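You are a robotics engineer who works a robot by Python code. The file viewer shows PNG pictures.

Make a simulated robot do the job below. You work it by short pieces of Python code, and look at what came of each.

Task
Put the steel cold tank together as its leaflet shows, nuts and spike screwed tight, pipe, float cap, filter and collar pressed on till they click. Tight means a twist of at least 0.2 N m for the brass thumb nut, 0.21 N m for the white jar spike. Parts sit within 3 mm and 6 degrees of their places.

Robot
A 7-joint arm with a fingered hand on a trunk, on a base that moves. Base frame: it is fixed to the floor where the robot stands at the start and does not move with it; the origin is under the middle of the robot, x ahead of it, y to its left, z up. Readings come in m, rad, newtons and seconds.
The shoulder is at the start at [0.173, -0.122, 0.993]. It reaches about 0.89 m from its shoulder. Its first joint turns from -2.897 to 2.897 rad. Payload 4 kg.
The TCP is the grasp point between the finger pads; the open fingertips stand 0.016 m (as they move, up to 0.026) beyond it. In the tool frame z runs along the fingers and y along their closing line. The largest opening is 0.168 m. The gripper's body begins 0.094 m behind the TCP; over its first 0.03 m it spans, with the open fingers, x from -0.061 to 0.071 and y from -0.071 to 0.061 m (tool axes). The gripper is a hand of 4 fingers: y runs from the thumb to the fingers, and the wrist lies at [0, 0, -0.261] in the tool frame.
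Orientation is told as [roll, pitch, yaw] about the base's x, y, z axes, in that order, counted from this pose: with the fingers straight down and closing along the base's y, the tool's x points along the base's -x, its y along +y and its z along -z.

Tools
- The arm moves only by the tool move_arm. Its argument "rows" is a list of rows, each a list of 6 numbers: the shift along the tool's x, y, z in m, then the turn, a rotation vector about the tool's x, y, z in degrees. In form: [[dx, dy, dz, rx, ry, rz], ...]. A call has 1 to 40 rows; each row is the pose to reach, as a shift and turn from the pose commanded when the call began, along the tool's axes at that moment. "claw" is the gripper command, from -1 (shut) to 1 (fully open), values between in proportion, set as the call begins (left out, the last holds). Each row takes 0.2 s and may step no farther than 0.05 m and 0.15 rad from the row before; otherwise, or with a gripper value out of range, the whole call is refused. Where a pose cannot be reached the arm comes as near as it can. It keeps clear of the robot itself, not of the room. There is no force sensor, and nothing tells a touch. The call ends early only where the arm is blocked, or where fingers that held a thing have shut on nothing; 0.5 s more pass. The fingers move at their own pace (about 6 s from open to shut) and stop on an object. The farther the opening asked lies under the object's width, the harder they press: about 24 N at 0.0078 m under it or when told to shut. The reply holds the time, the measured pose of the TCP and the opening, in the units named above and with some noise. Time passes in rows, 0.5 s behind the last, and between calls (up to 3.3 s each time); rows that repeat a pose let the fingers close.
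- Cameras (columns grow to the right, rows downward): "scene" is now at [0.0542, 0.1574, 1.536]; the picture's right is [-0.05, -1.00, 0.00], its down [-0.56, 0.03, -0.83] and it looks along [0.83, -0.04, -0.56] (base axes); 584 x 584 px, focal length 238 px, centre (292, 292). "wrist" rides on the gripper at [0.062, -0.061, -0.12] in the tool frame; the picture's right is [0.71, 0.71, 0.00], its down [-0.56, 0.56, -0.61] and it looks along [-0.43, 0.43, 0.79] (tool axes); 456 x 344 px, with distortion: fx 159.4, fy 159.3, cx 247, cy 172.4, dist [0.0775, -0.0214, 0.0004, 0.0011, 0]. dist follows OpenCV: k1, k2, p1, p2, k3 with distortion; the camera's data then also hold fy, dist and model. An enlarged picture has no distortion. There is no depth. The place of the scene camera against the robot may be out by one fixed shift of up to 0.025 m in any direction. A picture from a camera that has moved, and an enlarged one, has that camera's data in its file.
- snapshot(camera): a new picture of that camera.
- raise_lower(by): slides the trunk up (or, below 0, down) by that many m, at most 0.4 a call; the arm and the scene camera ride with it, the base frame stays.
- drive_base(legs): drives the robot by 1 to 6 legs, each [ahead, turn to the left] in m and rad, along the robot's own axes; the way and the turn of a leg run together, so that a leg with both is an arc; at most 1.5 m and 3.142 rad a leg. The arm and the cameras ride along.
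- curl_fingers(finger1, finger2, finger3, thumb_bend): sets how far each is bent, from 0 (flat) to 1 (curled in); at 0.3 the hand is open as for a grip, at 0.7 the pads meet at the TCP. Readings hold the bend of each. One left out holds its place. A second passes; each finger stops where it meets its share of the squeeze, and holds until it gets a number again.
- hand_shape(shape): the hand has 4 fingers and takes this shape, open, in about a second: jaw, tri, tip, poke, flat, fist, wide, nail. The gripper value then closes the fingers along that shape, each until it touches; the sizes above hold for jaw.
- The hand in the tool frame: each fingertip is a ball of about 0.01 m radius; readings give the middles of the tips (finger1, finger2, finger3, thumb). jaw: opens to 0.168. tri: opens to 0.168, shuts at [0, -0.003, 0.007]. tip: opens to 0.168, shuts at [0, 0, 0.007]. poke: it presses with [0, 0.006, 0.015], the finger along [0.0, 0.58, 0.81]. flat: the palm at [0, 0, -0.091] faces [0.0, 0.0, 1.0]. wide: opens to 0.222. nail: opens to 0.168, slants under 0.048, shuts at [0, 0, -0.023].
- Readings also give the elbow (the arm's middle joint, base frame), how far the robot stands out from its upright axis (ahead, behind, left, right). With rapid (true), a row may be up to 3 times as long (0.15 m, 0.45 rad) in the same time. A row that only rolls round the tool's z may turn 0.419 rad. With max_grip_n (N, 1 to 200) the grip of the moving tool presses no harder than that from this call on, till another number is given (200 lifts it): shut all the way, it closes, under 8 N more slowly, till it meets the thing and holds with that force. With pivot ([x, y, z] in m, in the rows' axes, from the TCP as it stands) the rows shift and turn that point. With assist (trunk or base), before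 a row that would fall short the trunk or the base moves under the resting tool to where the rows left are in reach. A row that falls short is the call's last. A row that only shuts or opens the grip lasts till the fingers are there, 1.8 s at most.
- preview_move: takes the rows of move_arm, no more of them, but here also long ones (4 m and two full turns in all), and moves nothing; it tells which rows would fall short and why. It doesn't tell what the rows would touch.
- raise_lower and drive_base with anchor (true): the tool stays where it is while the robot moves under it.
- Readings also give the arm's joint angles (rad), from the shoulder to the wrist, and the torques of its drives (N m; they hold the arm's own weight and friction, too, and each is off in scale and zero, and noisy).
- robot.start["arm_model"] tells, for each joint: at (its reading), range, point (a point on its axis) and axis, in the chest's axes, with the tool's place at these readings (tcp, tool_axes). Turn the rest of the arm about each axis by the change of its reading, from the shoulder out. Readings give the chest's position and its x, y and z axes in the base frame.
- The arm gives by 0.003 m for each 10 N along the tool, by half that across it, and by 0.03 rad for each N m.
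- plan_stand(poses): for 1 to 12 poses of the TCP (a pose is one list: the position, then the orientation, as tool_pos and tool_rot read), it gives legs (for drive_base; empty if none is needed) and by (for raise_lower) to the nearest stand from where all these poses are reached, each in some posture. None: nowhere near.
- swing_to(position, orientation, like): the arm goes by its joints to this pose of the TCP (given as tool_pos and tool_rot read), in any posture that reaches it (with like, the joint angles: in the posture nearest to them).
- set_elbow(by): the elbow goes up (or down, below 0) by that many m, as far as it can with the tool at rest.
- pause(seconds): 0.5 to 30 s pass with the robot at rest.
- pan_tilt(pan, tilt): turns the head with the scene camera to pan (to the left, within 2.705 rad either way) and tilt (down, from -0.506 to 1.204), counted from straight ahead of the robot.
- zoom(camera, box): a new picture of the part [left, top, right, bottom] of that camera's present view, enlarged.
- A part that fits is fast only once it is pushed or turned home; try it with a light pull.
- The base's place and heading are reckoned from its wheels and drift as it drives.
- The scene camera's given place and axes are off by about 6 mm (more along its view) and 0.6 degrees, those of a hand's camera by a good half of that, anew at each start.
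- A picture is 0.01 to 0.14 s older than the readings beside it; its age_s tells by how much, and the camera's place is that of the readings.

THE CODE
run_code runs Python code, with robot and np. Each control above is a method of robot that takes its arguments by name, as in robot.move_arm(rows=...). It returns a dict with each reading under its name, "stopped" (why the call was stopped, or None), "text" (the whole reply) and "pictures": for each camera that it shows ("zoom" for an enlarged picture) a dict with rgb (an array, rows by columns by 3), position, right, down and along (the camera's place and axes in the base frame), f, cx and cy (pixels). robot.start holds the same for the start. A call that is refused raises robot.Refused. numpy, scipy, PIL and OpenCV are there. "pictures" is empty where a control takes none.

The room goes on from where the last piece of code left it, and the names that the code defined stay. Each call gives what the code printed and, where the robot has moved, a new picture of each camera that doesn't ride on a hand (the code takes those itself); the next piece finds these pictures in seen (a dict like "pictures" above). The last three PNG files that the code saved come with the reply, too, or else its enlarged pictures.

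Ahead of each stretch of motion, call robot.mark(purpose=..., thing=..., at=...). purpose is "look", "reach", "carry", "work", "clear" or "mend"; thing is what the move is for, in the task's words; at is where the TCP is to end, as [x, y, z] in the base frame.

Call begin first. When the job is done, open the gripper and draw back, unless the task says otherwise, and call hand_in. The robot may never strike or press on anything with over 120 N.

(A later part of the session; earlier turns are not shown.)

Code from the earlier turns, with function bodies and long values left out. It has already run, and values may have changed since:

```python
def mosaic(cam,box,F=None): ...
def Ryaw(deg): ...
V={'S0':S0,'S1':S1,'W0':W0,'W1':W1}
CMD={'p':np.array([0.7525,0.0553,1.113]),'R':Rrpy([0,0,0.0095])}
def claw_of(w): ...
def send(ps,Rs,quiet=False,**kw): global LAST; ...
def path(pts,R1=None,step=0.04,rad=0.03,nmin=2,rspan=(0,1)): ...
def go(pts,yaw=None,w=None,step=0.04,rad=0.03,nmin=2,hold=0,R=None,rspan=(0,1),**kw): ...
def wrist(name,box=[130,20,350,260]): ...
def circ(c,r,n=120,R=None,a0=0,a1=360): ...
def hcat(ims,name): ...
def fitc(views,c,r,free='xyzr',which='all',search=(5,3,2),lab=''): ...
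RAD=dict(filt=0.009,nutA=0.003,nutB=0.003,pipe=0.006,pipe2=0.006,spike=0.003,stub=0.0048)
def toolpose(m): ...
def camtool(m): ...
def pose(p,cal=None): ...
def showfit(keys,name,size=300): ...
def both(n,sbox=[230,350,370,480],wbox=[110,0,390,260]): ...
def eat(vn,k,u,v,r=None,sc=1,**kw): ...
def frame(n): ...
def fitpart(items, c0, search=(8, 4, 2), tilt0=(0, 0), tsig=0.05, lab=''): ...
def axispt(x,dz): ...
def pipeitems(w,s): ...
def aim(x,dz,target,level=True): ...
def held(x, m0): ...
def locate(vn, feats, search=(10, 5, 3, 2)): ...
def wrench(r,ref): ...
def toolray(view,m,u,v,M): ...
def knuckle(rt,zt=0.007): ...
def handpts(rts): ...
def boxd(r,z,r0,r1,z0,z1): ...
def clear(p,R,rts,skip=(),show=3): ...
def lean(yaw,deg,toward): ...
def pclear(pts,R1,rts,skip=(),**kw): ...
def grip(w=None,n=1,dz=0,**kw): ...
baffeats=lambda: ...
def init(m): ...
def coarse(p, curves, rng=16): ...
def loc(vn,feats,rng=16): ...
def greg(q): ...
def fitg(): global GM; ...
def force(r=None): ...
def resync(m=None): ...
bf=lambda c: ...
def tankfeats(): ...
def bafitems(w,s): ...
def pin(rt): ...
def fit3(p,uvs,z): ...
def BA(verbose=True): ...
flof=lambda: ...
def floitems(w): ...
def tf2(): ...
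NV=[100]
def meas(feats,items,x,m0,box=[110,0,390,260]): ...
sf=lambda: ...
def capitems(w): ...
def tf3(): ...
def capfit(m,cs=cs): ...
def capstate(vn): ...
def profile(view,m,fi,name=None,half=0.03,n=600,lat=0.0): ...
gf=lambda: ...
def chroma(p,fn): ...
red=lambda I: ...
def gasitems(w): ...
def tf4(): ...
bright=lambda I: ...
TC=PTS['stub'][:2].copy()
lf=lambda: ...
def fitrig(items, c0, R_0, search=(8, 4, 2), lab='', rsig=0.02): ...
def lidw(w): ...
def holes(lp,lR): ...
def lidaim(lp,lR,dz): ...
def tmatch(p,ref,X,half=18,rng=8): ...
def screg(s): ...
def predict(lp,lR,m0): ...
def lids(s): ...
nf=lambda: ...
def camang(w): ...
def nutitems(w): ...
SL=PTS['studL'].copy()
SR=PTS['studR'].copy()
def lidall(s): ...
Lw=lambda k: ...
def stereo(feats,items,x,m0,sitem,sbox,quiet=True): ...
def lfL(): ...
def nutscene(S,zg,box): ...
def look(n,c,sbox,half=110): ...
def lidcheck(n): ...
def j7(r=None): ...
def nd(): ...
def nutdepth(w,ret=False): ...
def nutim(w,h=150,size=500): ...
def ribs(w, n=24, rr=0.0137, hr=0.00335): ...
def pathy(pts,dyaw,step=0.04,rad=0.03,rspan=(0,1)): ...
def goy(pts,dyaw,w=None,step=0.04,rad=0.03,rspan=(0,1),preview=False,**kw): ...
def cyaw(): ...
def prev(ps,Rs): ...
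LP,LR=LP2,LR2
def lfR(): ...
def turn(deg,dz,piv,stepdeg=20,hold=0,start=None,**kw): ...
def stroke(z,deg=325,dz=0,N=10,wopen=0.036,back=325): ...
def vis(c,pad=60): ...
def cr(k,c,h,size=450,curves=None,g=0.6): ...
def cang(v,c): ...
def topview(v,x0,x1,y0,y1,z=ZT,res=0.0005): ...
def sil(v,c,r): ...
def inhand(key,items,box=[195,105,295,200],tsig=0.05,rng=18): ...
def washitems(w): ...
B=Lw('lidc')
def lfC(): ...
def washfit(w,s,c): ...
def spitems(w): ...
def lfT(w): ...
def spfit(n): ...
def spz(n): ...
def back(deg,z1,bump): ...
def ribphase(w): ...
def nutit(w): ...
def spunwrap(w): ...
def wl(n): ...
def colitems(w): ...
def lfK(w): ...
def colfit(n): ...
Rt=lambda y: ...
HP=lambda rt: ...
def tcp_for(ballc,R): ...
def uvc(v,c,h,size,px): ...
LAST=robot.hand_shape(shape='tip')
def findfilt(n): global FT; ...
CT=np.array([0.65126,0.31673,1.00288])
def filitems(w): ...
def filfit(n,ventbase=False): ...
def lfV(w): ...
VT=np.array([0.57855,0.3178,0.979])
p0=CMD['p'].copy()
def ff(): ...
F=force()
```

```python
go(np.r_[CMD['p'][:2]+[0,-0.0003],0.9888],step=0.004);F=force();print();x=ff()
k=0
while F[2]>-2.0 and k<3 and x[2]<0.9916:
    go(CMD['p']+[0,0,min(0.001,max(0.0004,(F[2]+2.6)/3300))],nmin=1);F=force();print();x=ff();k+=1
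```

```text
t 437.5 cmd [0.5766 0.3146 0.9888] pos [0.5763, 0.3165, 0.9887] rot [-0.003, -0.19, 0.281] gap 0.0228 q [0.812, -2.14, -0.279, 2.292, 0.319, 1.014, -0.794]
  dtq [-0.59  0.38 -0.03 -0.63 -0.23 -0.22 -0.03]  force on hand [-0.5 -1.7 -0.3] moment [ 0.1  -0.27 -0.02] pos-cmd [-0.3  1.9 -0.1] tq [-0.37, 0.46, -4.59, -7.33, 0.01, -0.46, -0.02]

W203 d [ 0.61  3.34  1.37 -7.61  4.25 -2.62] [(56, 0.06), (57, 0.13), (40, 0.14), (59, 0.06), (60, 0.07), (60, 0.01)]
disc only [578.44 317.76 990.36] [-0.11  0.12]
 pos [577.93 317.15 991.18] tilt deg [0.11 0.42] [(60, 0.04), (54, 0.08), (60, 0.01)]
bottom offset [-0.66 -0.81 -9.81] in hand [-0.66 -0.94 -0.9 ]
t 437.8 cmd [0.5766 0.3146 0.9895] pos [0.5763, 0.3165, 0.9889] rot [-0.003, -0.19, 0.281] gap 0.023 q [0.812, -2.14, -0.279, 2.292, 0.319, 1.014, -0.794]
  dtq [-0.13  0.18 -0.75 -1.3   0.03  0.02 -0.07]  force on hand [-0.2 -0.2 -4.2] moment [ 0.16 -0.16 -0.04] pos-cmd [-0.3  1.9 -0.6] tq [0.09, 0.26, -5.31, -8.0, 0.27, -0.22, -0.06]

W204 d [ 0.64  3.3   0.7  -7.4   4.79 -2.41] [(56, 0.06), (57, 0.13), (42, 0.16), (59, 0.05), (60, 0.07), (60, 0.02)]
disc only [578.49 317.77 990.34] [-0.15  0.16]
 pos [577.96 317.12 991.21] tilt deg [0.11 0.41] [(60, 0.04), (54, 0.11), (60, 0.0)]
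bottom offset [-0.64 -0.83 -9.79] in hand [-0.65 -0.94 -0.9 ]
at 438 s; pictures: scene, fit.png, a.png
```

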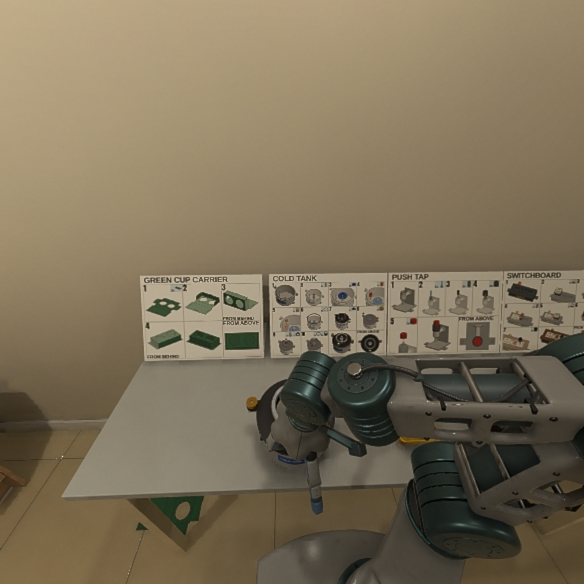

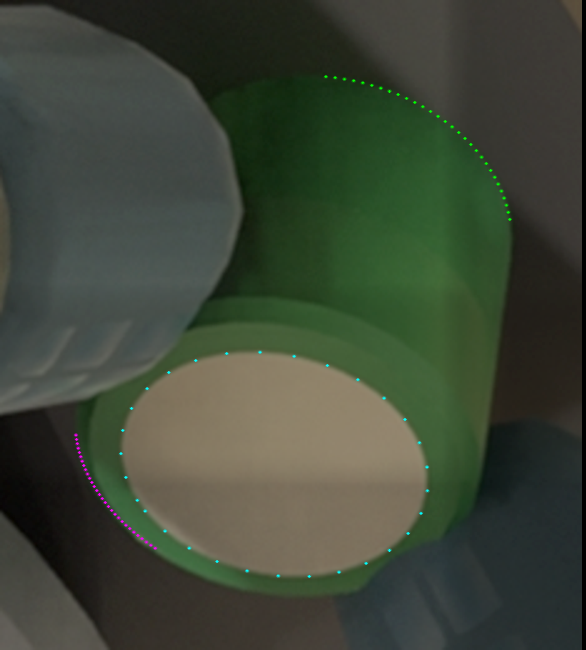

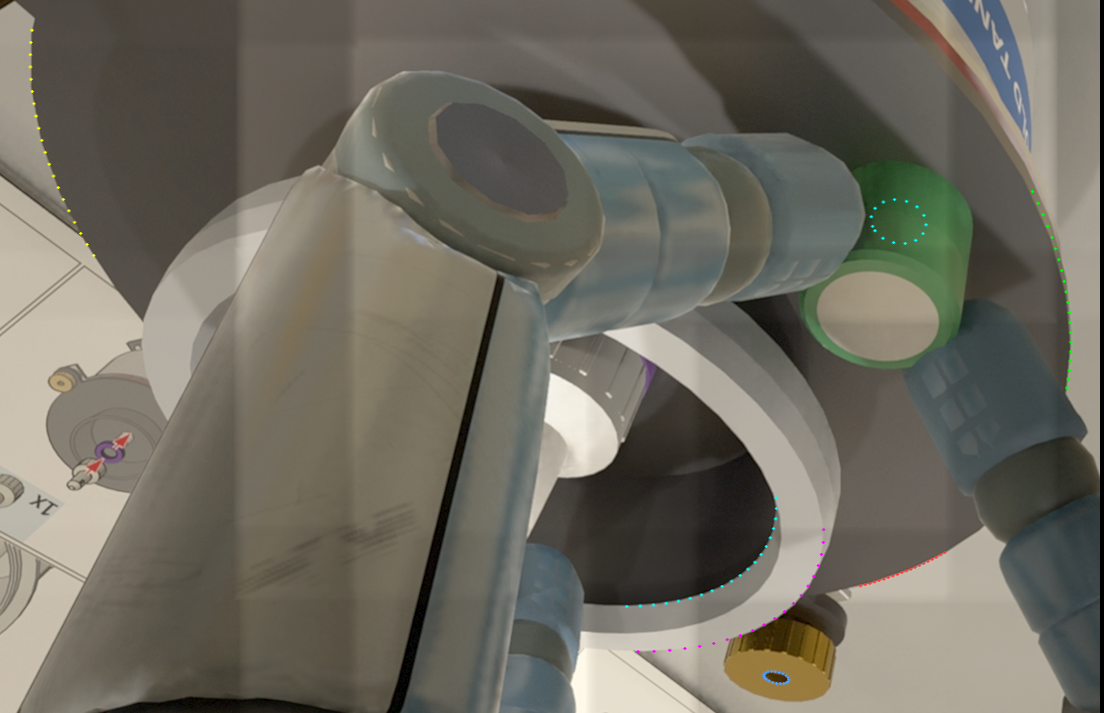

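```python
P=CMD['p'][:2].copy()
send([np.r_[P,0.9888]]*3,[CMD['R']]*3,claw=-1,max_grip_n=2);F=force();print(LAST['fingertips']);x=ff();wa=V['W%d'%NV[0]]
hcat([cr(v,x[:3],260,600) for v in(V['W204'],wa)],'a.png')
```

```text
t 438.9 cmd [0.5766 0.3146 0.9888] pos [0.5764, 0.3148, 0.9917] rot [-0.001, -0.191, 0.278] gap 0.0204 q [0.812, -2.14, -0.281, 2.29, 0.321, 1.016, -0.796]
  dtq [-0.51 -0.1   0.35  0.11 -0.09 -0.12 -0.05]  force on hand [-0.2 -1.1  1.2] moment [ 0.14  0.03 -0.02] pos-cmd [-0.2  0.2  2.9] tq [-0.29, -0.02, -4.19, -6.6, 0.15, -0.36, -0.04]
[[0.1107, -0.0001, -0.0018], [-0.001, 0.0207, 0.0064], [-0.1019, -0.0005, 0.0026], [0.0003, -0.0192, 0.0067]]
W205 d [ 0.52  2.96  2.22 -6.94  3.66 -2.8 ] [(57, 0.06), (57, 0.13), (41, 0.15), (59, 0.05), (60, 0.04), (58, 0.06)]
disc only [578.45 317.71 990.31] [-0.15  0.11]
 pos [577.97 317.14 991.09] tilt deg [0.12 0.39] [(60, 0.04), (51, 0.1), (59, 0.01)]
bottom offset [-0.63 -0.81 -9.91] in hand [-0.7  -0.62  0.06]
at 439 s; pictures: scene, fit.png, a.png
```

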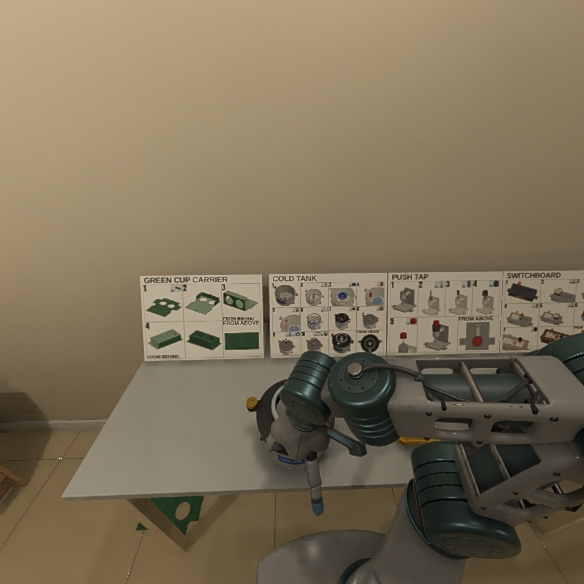

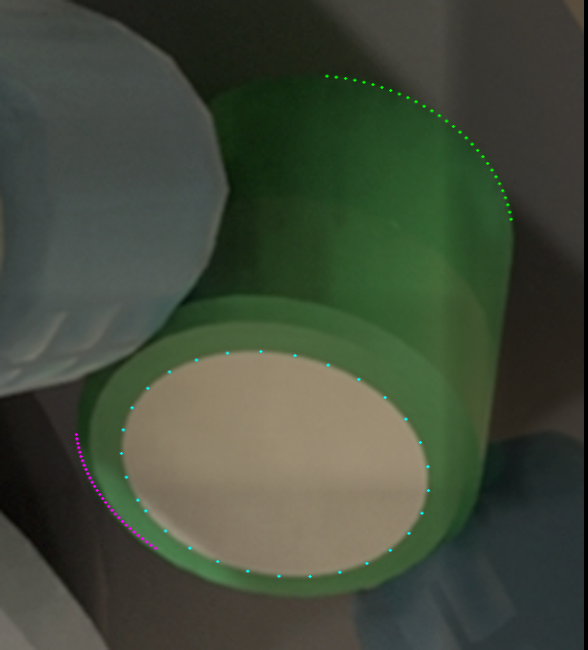

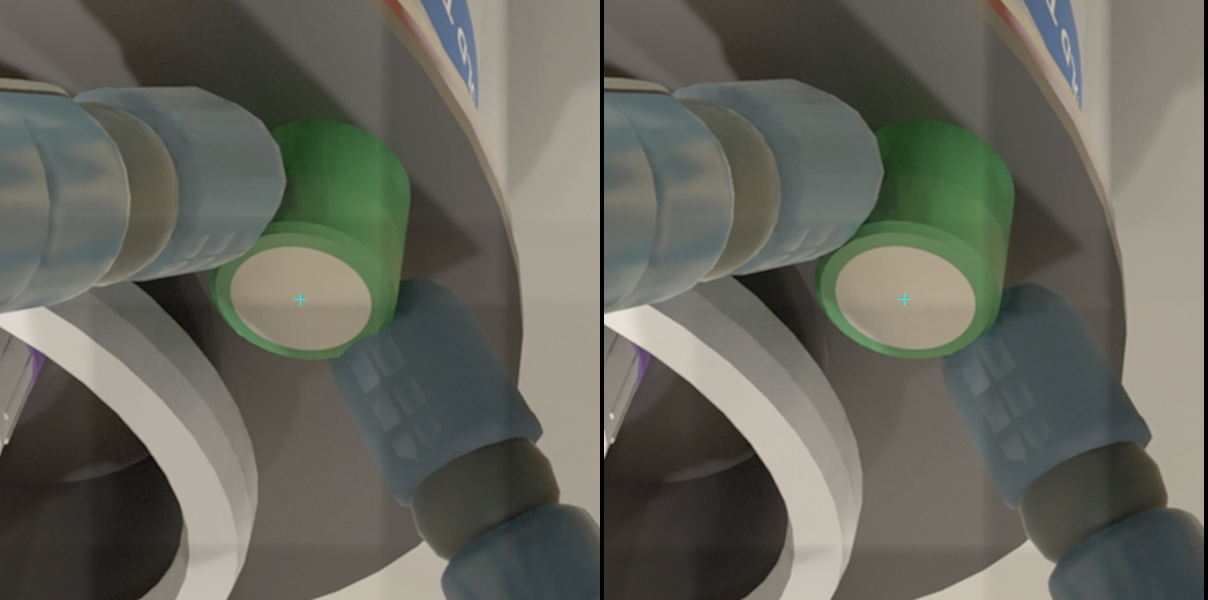

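```python
send([np.r_[P,0.9888+z] for z in(0.0008,0.0016,0.0023)],[CMD['R']]*3);F=force();print(LAST['fingertips']);x=ff()
```

```text
t 439.9 cmd [0.5766 0.3146 0.9911] pos [0.5764, 0.3152, 0.9922] rot [-0.001, -0.191, 0.278] gap 0.0205 q [0.81, -2.14, -0.279, 2.288, 0.321, 1.018, -0.796]
  dtq [-0.53  0.14  0.35 -0.53 -0.11 -0.5  -0.03]  force on hand [-1.3 -2.5  1.2] moment [ 0.13 -0.11 -0.01] pos-cmd [-0.2  0.6  1.1] tq [-0.31, 0.22, -4.21, -7.24, 0.13, -0.74, -0.02]
[[0.1166, -0.0003, -0.0069], [-0.001, 0.0207, 0.0064], [-0.1154, 0.0005, -0.0055], [0.0003, -0.0192, 0.0067]]
W206 d [ 0.58  3.29  0.49 -7.74  4.41 -2.41] [(57, 0.06), (57, 0.13), (42, 0.16), (59, 0.05), (60, 0.08), (58, 0.02)]
disc only [578.48 317.74 990.34] [-0.13  0.16]
 pos [578.05 317.23 991.04] tilt deg [0.23 0.39] [(60, 0.03), (53, 0.08), (60, 0.01)]
bottom offset [-0.59 -0.72 -9.96] in hand [-0.54 -0.86  0.67]
at 440 s; pictures: scene, fit.png, a.png
```

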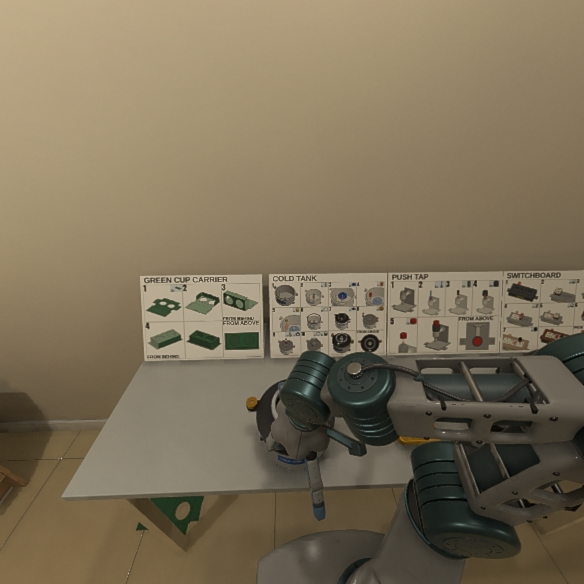

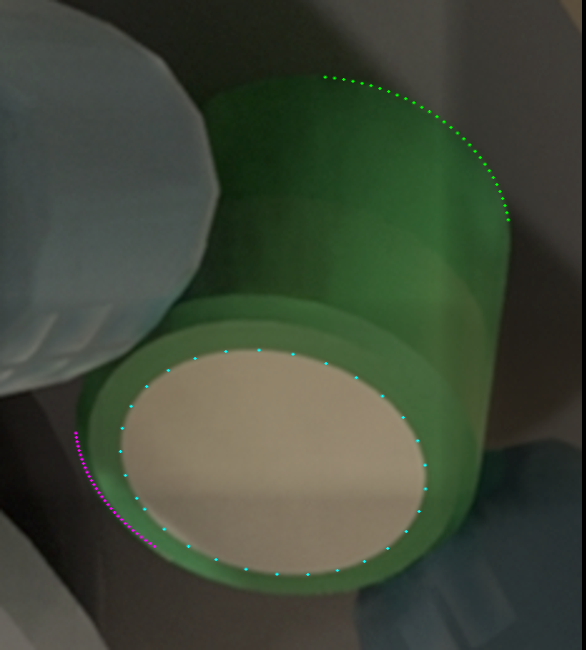

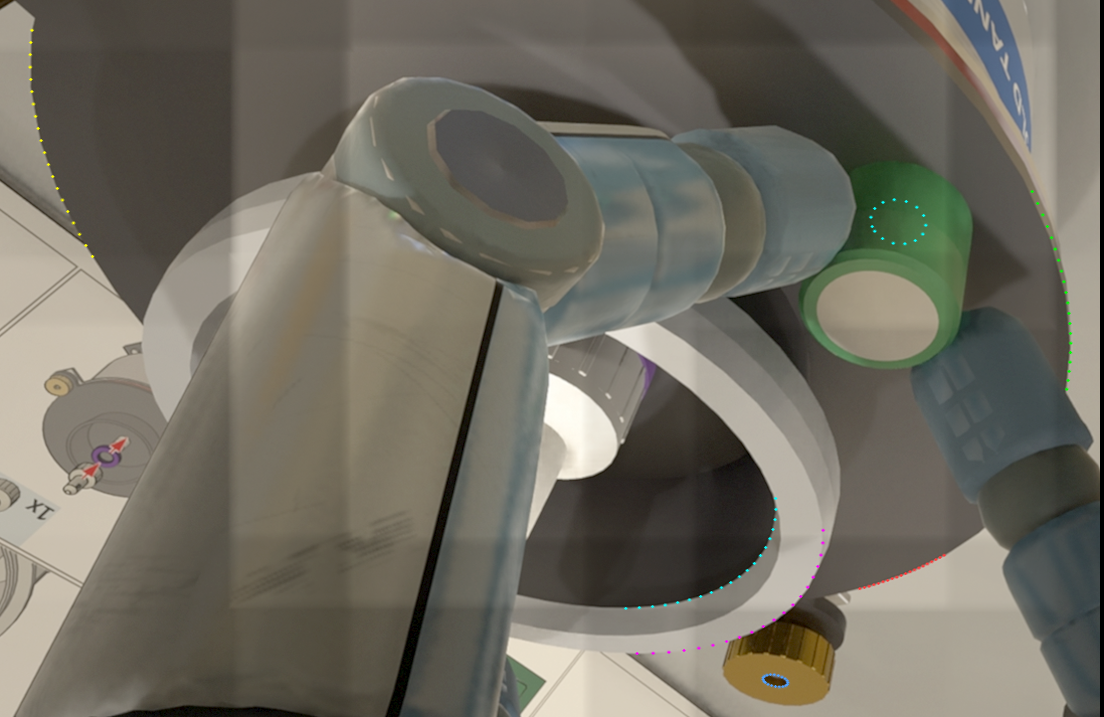

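```python
R_=CMD['R'];z0=CMD['p'][2]
send([np.r_[P,z0+z] for z in(0,0.002,0.009,0.018,0.021)],[R_]*5,claw=claw_of(0.029),max_grip_n=200)
send([np.r_[P+[0.0,-0.0006],z0+z] for z in(0.021,0.021,0.021,0.020,0.019)],[R_]*5,claw=claw_of(0.001));force();print(LAST['fingertips'])
w=wrist('W207',[80,20,330,260]);init(w);loc('W207',lfV(w));locate('W207',lfV(w),search=(14,8,4,2));t,R=toolpose(w)
FTOP=np.array([0.57845,0.31772,0.99033]);tp=[t+R@np.array(f) for f in LAST['fingertips']];print(((tp[1]+tp[3])/2-FTOP)*1000)
hcat([cr(w,FTOP,260,700,curves=[circ(FTOP,0.009,40),circ(FTOP-[0,0,0.022],0.012,40)])],'a.png')
```

```text
t 441.8 cmd [0.5766 0.3146 1.0121] pos [0.5767, 0.3171, 1.0142] rot [0.001, -0.191, 0.278] gap 0.0289 q [0.798, -2.143, -0.309, 2.236, 0.374, 1.094, -0.84]
t 444.3 cmd [0.5766 0.314  1.0101] pos [0.5769, 0.3155, 1.0106] rot [-0.001, -0.19, 0.281] gap 0.0002 q [0.799, -2.143, -0.309, 2.243, 0.37, 1.091, -0.836]
  dtq [-0.09  0.1   0.05 -0.09 -0.11 -0.03 -0.01]  force on hand [ 0.  -0.4  0.2] moment [-0.01 -0.1  -0.01] pos-cmd [0.3 1.5 0.5] tq [0.13, 0.18, -4.26, -6.9, 0.11, -0.28, 0.0]
[[0.1117, -0.0003, -0.0029], [-0.0002, 0.0085, 0.0062], [-0.1156, -0.0004, -0.0059], [0.0002, -0.006, 0.0057]]
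W207 d [ 1.21  3.04  1.18 -7.11  3.91 -2.2 ] [(60, 0.07), (54, 0.09), (44, 0.11), (60, 0.05), (49, 0.08), (52, 0.02)]
W207 d [ 1.28  3.05  1.2  -7.16  4.25 -2.16] [(60, 0.08), (57, 0.12), (45, 0.16), (60, 0.06), (49, 0.07), (52, 0.05)]
[ 0.15497066  0.78765449 15.11513539]
at 444 s; pictures: scene, a.png
```

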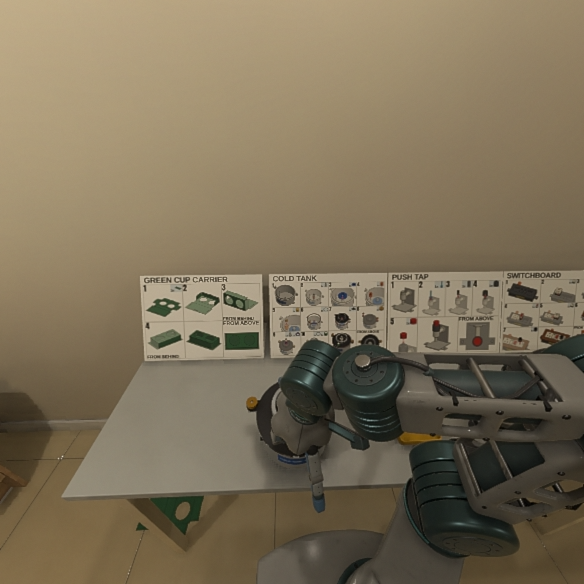

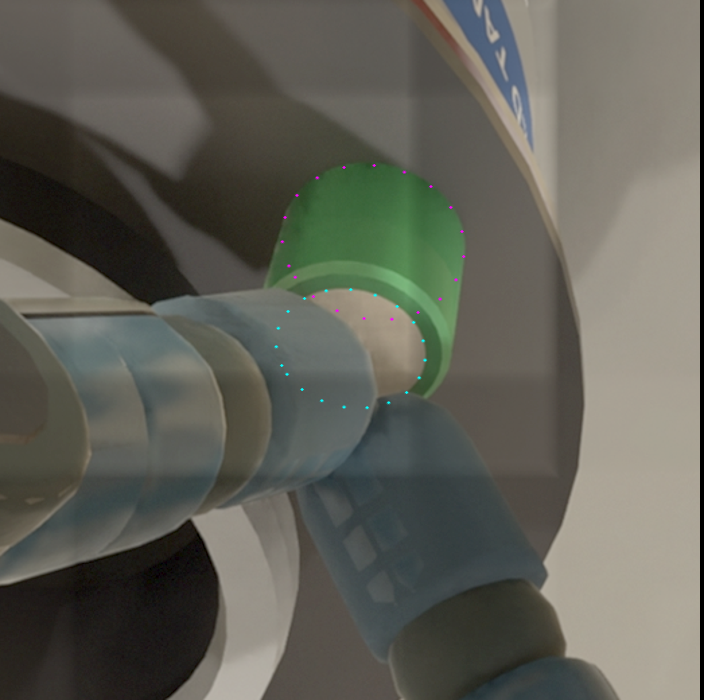

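```python
def fbot(n):
    w=V['W%d'%n];a=cang(w,FTOP);return fitc([w],FTOP-[0,0,0.022],0.012,'z',(a-55,a+25),search=(8,4,2),lab='bottom edge')
fbot(207)
go(CMD['p']+[0,-0.0004,-0.0195],step=0.005);F=force();print(LAST['fingertips'])
w=wrist('W208',[80,20,330,260]);init(w);loc('W208',lfV(w));locate('W208',lfV(w),search=(14,8,4,2));fbot(208)
hcat([cr(w,FTOP,260,700,curves=[circ(FTOP,0.009,40),circ(FTOP-[0,0,0.022],0.012,40)])],'a.png')
```

```text
bottom edge [578.45 317.72 967.78  12.  ] mad 0.00 [90]
t 446.2 cmd [0.5766 0.3136 0.9906] pos [0.5763, 0.3184, 1.0054] rot [0.015, -0.198, 0.273] gap 0.0002 q [0.805, -2.135, -0.309, 2.262, 0.34, 1.056, -0.813]
  dtq [-0.49 -0.12  8.83 11.85 -1.39  1.41 -0.06]  force on hand [ 1.7  0.4 38. ] moment [-0.41  0.02 -0.14] pos-cmd [-0.3  4.8 14.8] tq [-0.27, -0.04, 4.51, 5.03, -1.18, 1.15, -0.05]
[[0.0993, 0.0003, 0.0047], [-0.0006, 0.0091, 0.005], [-0.1049, -0.0004, 0.0018], [-0.0004, -0.0038, 0.0052]]
W208 d [ 0.69  4.77 15.76  9.08  1.21 -5.1 ] [(59, 0.06), (56, 0.11), (43, 0.12), (60, 0.05), (52, 0.08), (54, 0.04)]
W208 d [ 0.79  4.81 15.76  8.87  1.48 -4.82] [(59, 0.06), (56, 0.09), (43, 0.14), (60, 0.05), (51, 0.08), (54, 0.04)]
bottom edge [578.45 317.72 967.82  12.  ] mad 0.00 [90]
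at 446 s; pictures: scene, a.png
```

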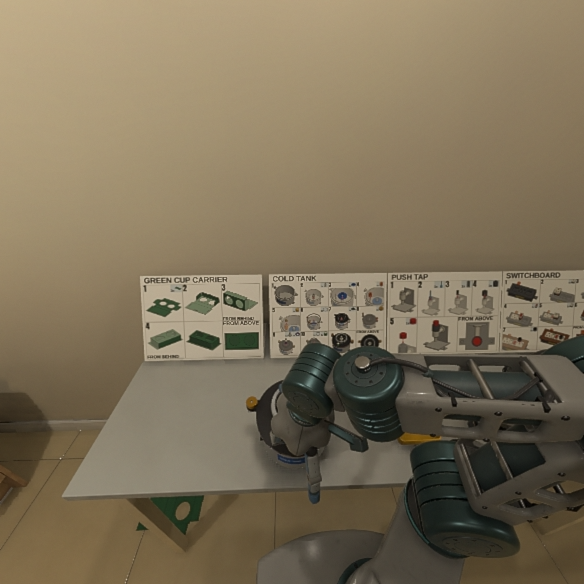

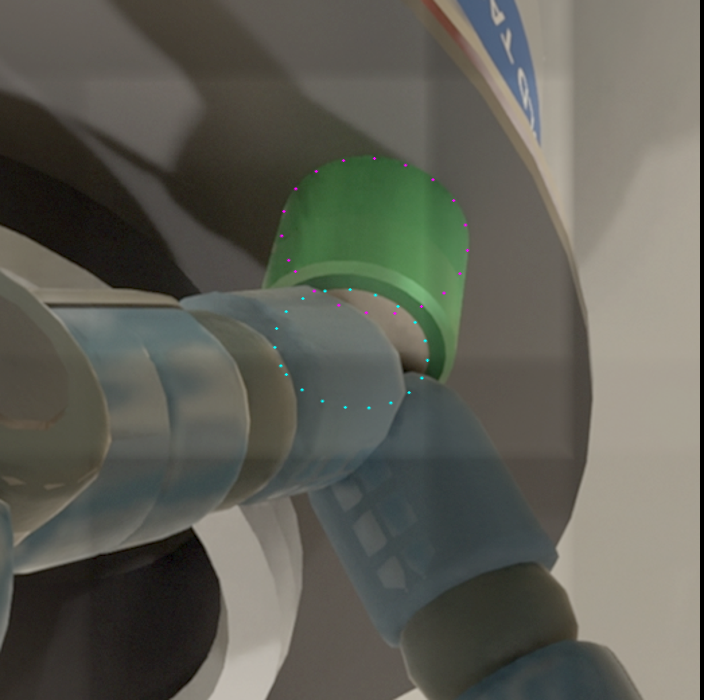

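```python
robot.mark(purpose="clear",thing="green filter",at=[0.66,0.02,1.10])
pts=[np.r_[CMD['p'][:2],1.09],[0.66,0.02,1.10]]
ps,Rs=path(pts,Ryaw(0),0.04,0.03,2,(0.3,1));prev(ps,Rs)
send(ps,Rs,claw=1.0)
s=mosaic('scene',[220,330,400,480]);screg(s);V['Sfin']=s
LPf,LRf=fitrig([(s,np.zeros(3),RAD['plate'],(-55,55)),(s,np.zeros(3),RAD['plate'],(95,120)),(s,np.zeros(3),RAD['plate'],(240,262))],LP,LR)
fitc([s],np.array([0.578,0.3172,0.9905]),0.009,'xy',lab='filter top')
fitc([s],CT,0.056,'xyz',(-80,80),lab='collar')
fitc([s],np.r_[SL[:2],0.9813],0.0032,'xy',search=(3,2),lab='nutL');fitc([s],np.r_[SR[:2],0.9813],0.0032,'xy',search=(3,2),lab='nutR')
print('tank centre',TC)
hcat([cr(s,np.r_[B[:2],0.95],330,1000,g=0.7)],'final.png')
```

```text
13 every row is in reach
fingertips at the last pose, as now bent (base frame): [[0.561, 0.022, 1.096], [0.66, 0.03, 1.096], [0.765, 0.022, 1.099], [0.66, 0.018, 1.096]]
t 449.4 cmd [0.66 0.02 1.1 ] pos [0.6602, 0.0208, 1.1006] rot [0.002, 0.0, 0.001] gap 0.1682 q [1.103, -0.941, -0.279, 1.881, -0.054, 1.539, -1.67]
scene shift [[-0.27, -0.46], [-0.15, -0.49], [0.21, -0.54], [0.16, -0.31]]
 pos [651.26 316.65 967.18] rot deg [-0.08 -0.19  0.01] [(50, 0.01), (49, 0.09), (50, 0.08)]
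filter top [577.95 317.17 990.5    9.  ] mad 0.01 [90]
collar [ 650.17  316.68 1004.64   56.  ] mad 0.00 [90]
nutL [673.1  423.61 981.3    3.2 ] mad 0.06 [88]
nutR [671.61 210.92 981.3    3.2 ] mad 0.03 [88]
tank centre [0.65196469 0.31738194]
at 449 s; pictures: scene, fit.png, final.png
```

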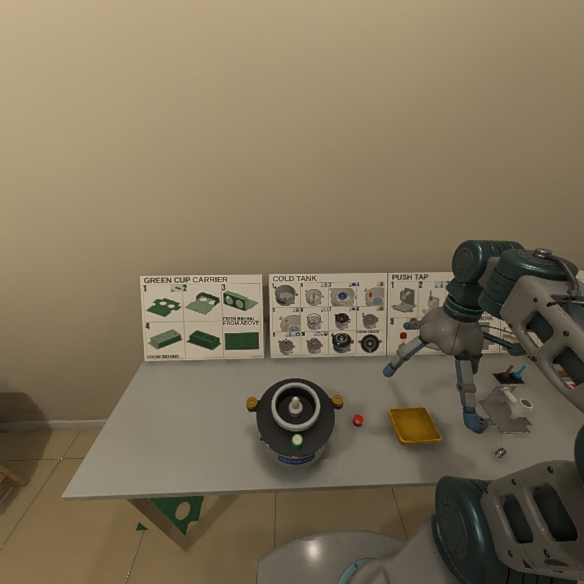

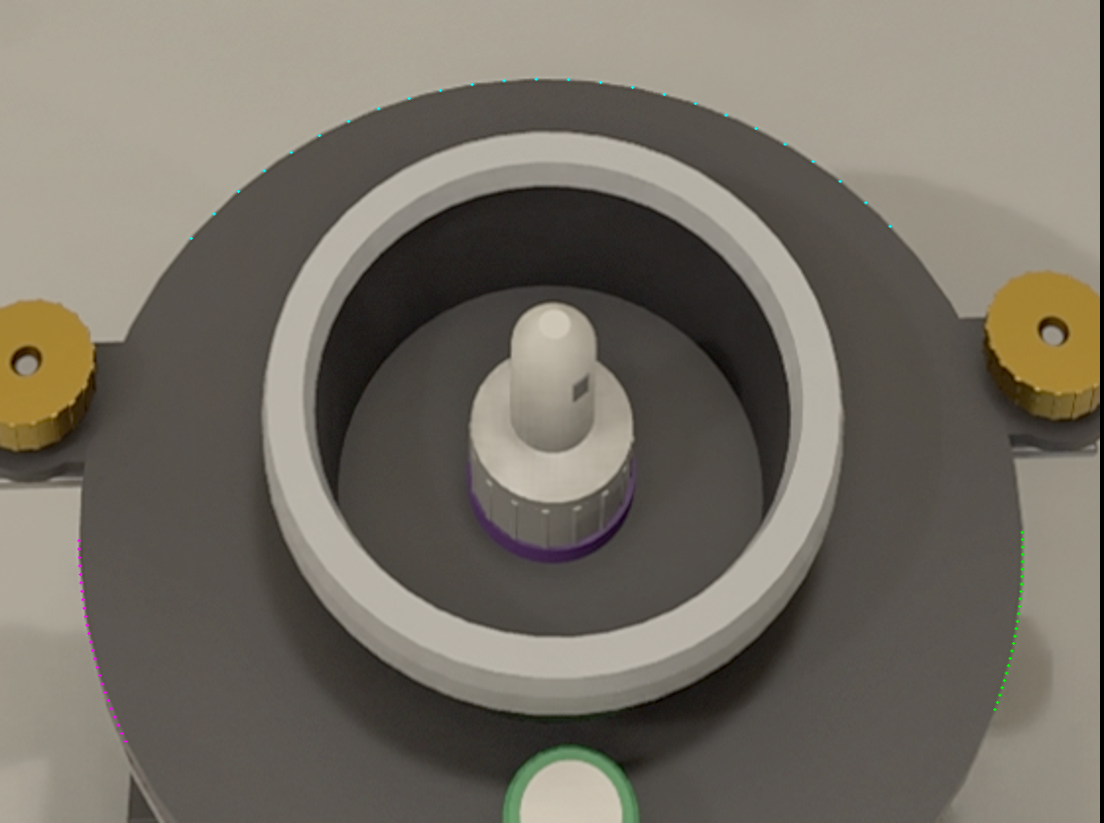

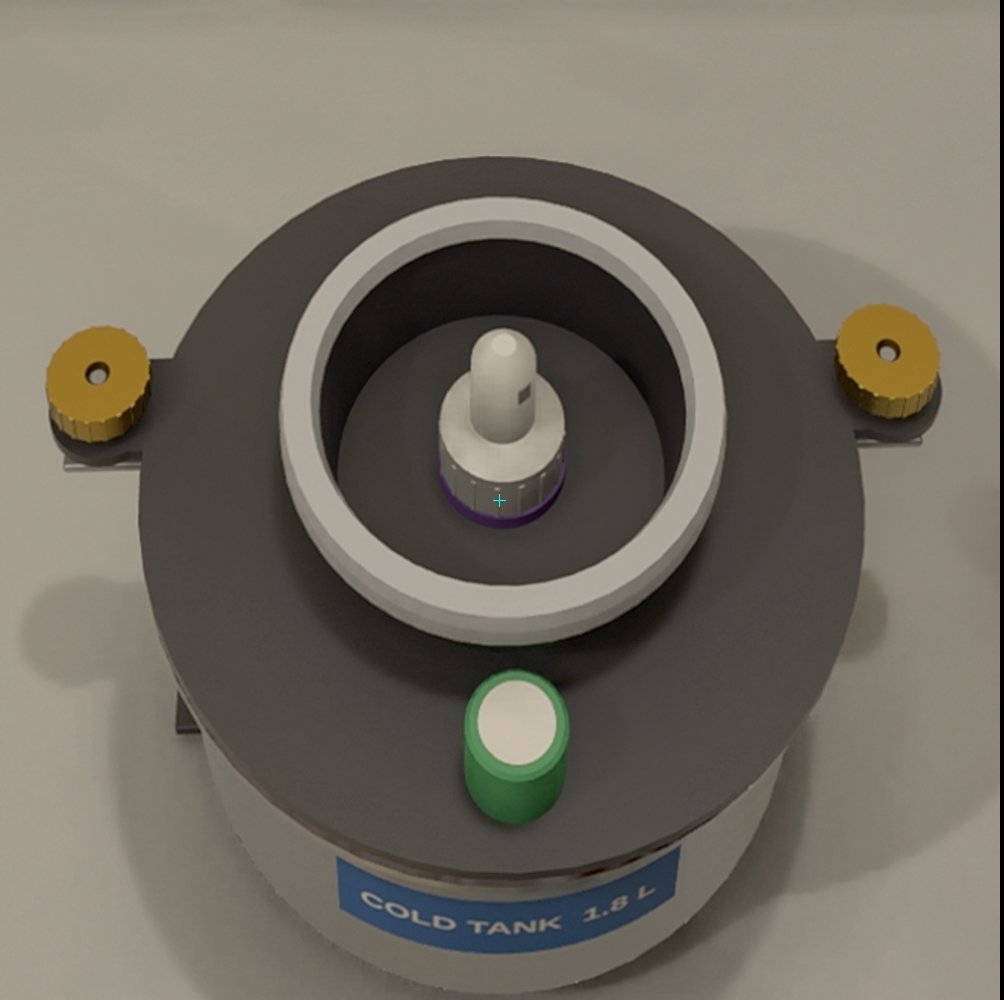

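```python
for k in('S97','Sfin'):
    v=V[k];b=cang(v,CT);fitc([v],CT-[0,0,0.011],0.05696,'z',(b-30,b+30),lab=k+' collar bottom');fitc([v],CT,0.056,'z',(b-30,b+30),lab=k+' collar top')
fitc([s],CT-[0,0,0.005],0.0469,'z',(-80,80),lab='collar far lip')
hcat([topview(mosaic('scene',[200,340,540,500]),0.53,0.93,-0.35,0.5,res=0.0007)],'a.png')
```

```text
S97 collar bottom [651.26 316.73 991.59  56.96] mad 0.08 [90]
S97 collar top [ 651.26  316.73 1002.87   56.  ] mad 0.08 [90]
Sfin collar bottom [651.26 316.73 991.55  56.96] mad 0.00 [90]
Sfin collar top [ 651.26  316.73 1002.84   56.  ] mad 0.00 [90]
collar far lip [651.26 316.73 997.75  46.9 ] mad 0.10 [90]
at 449 s; pictures: a.png
```

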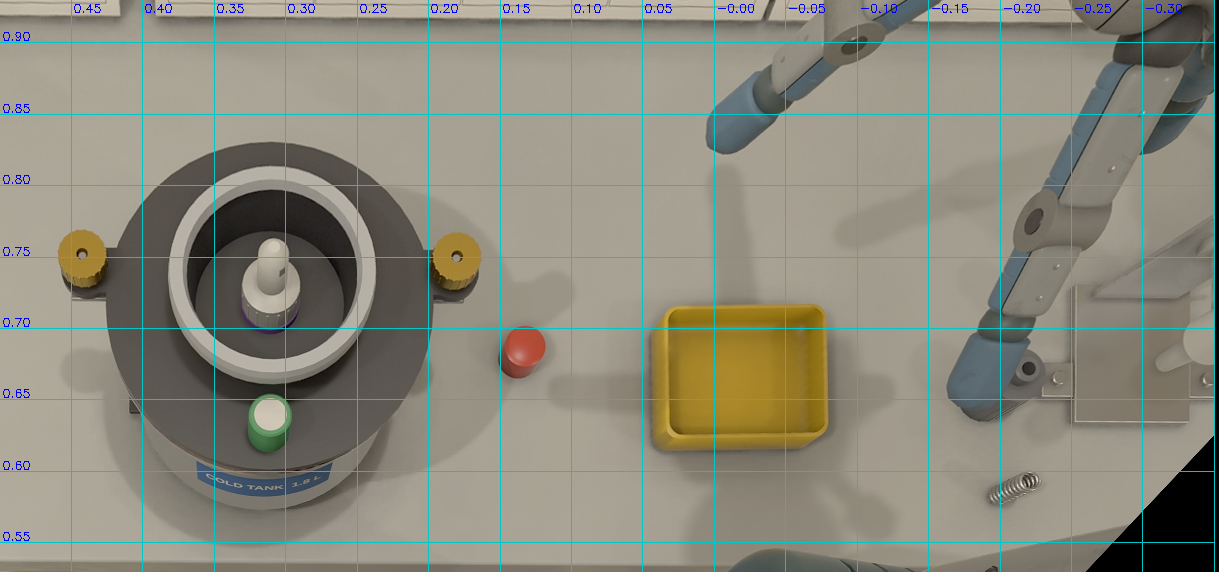

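Request:
hand_in()

```text
Handed in.
```

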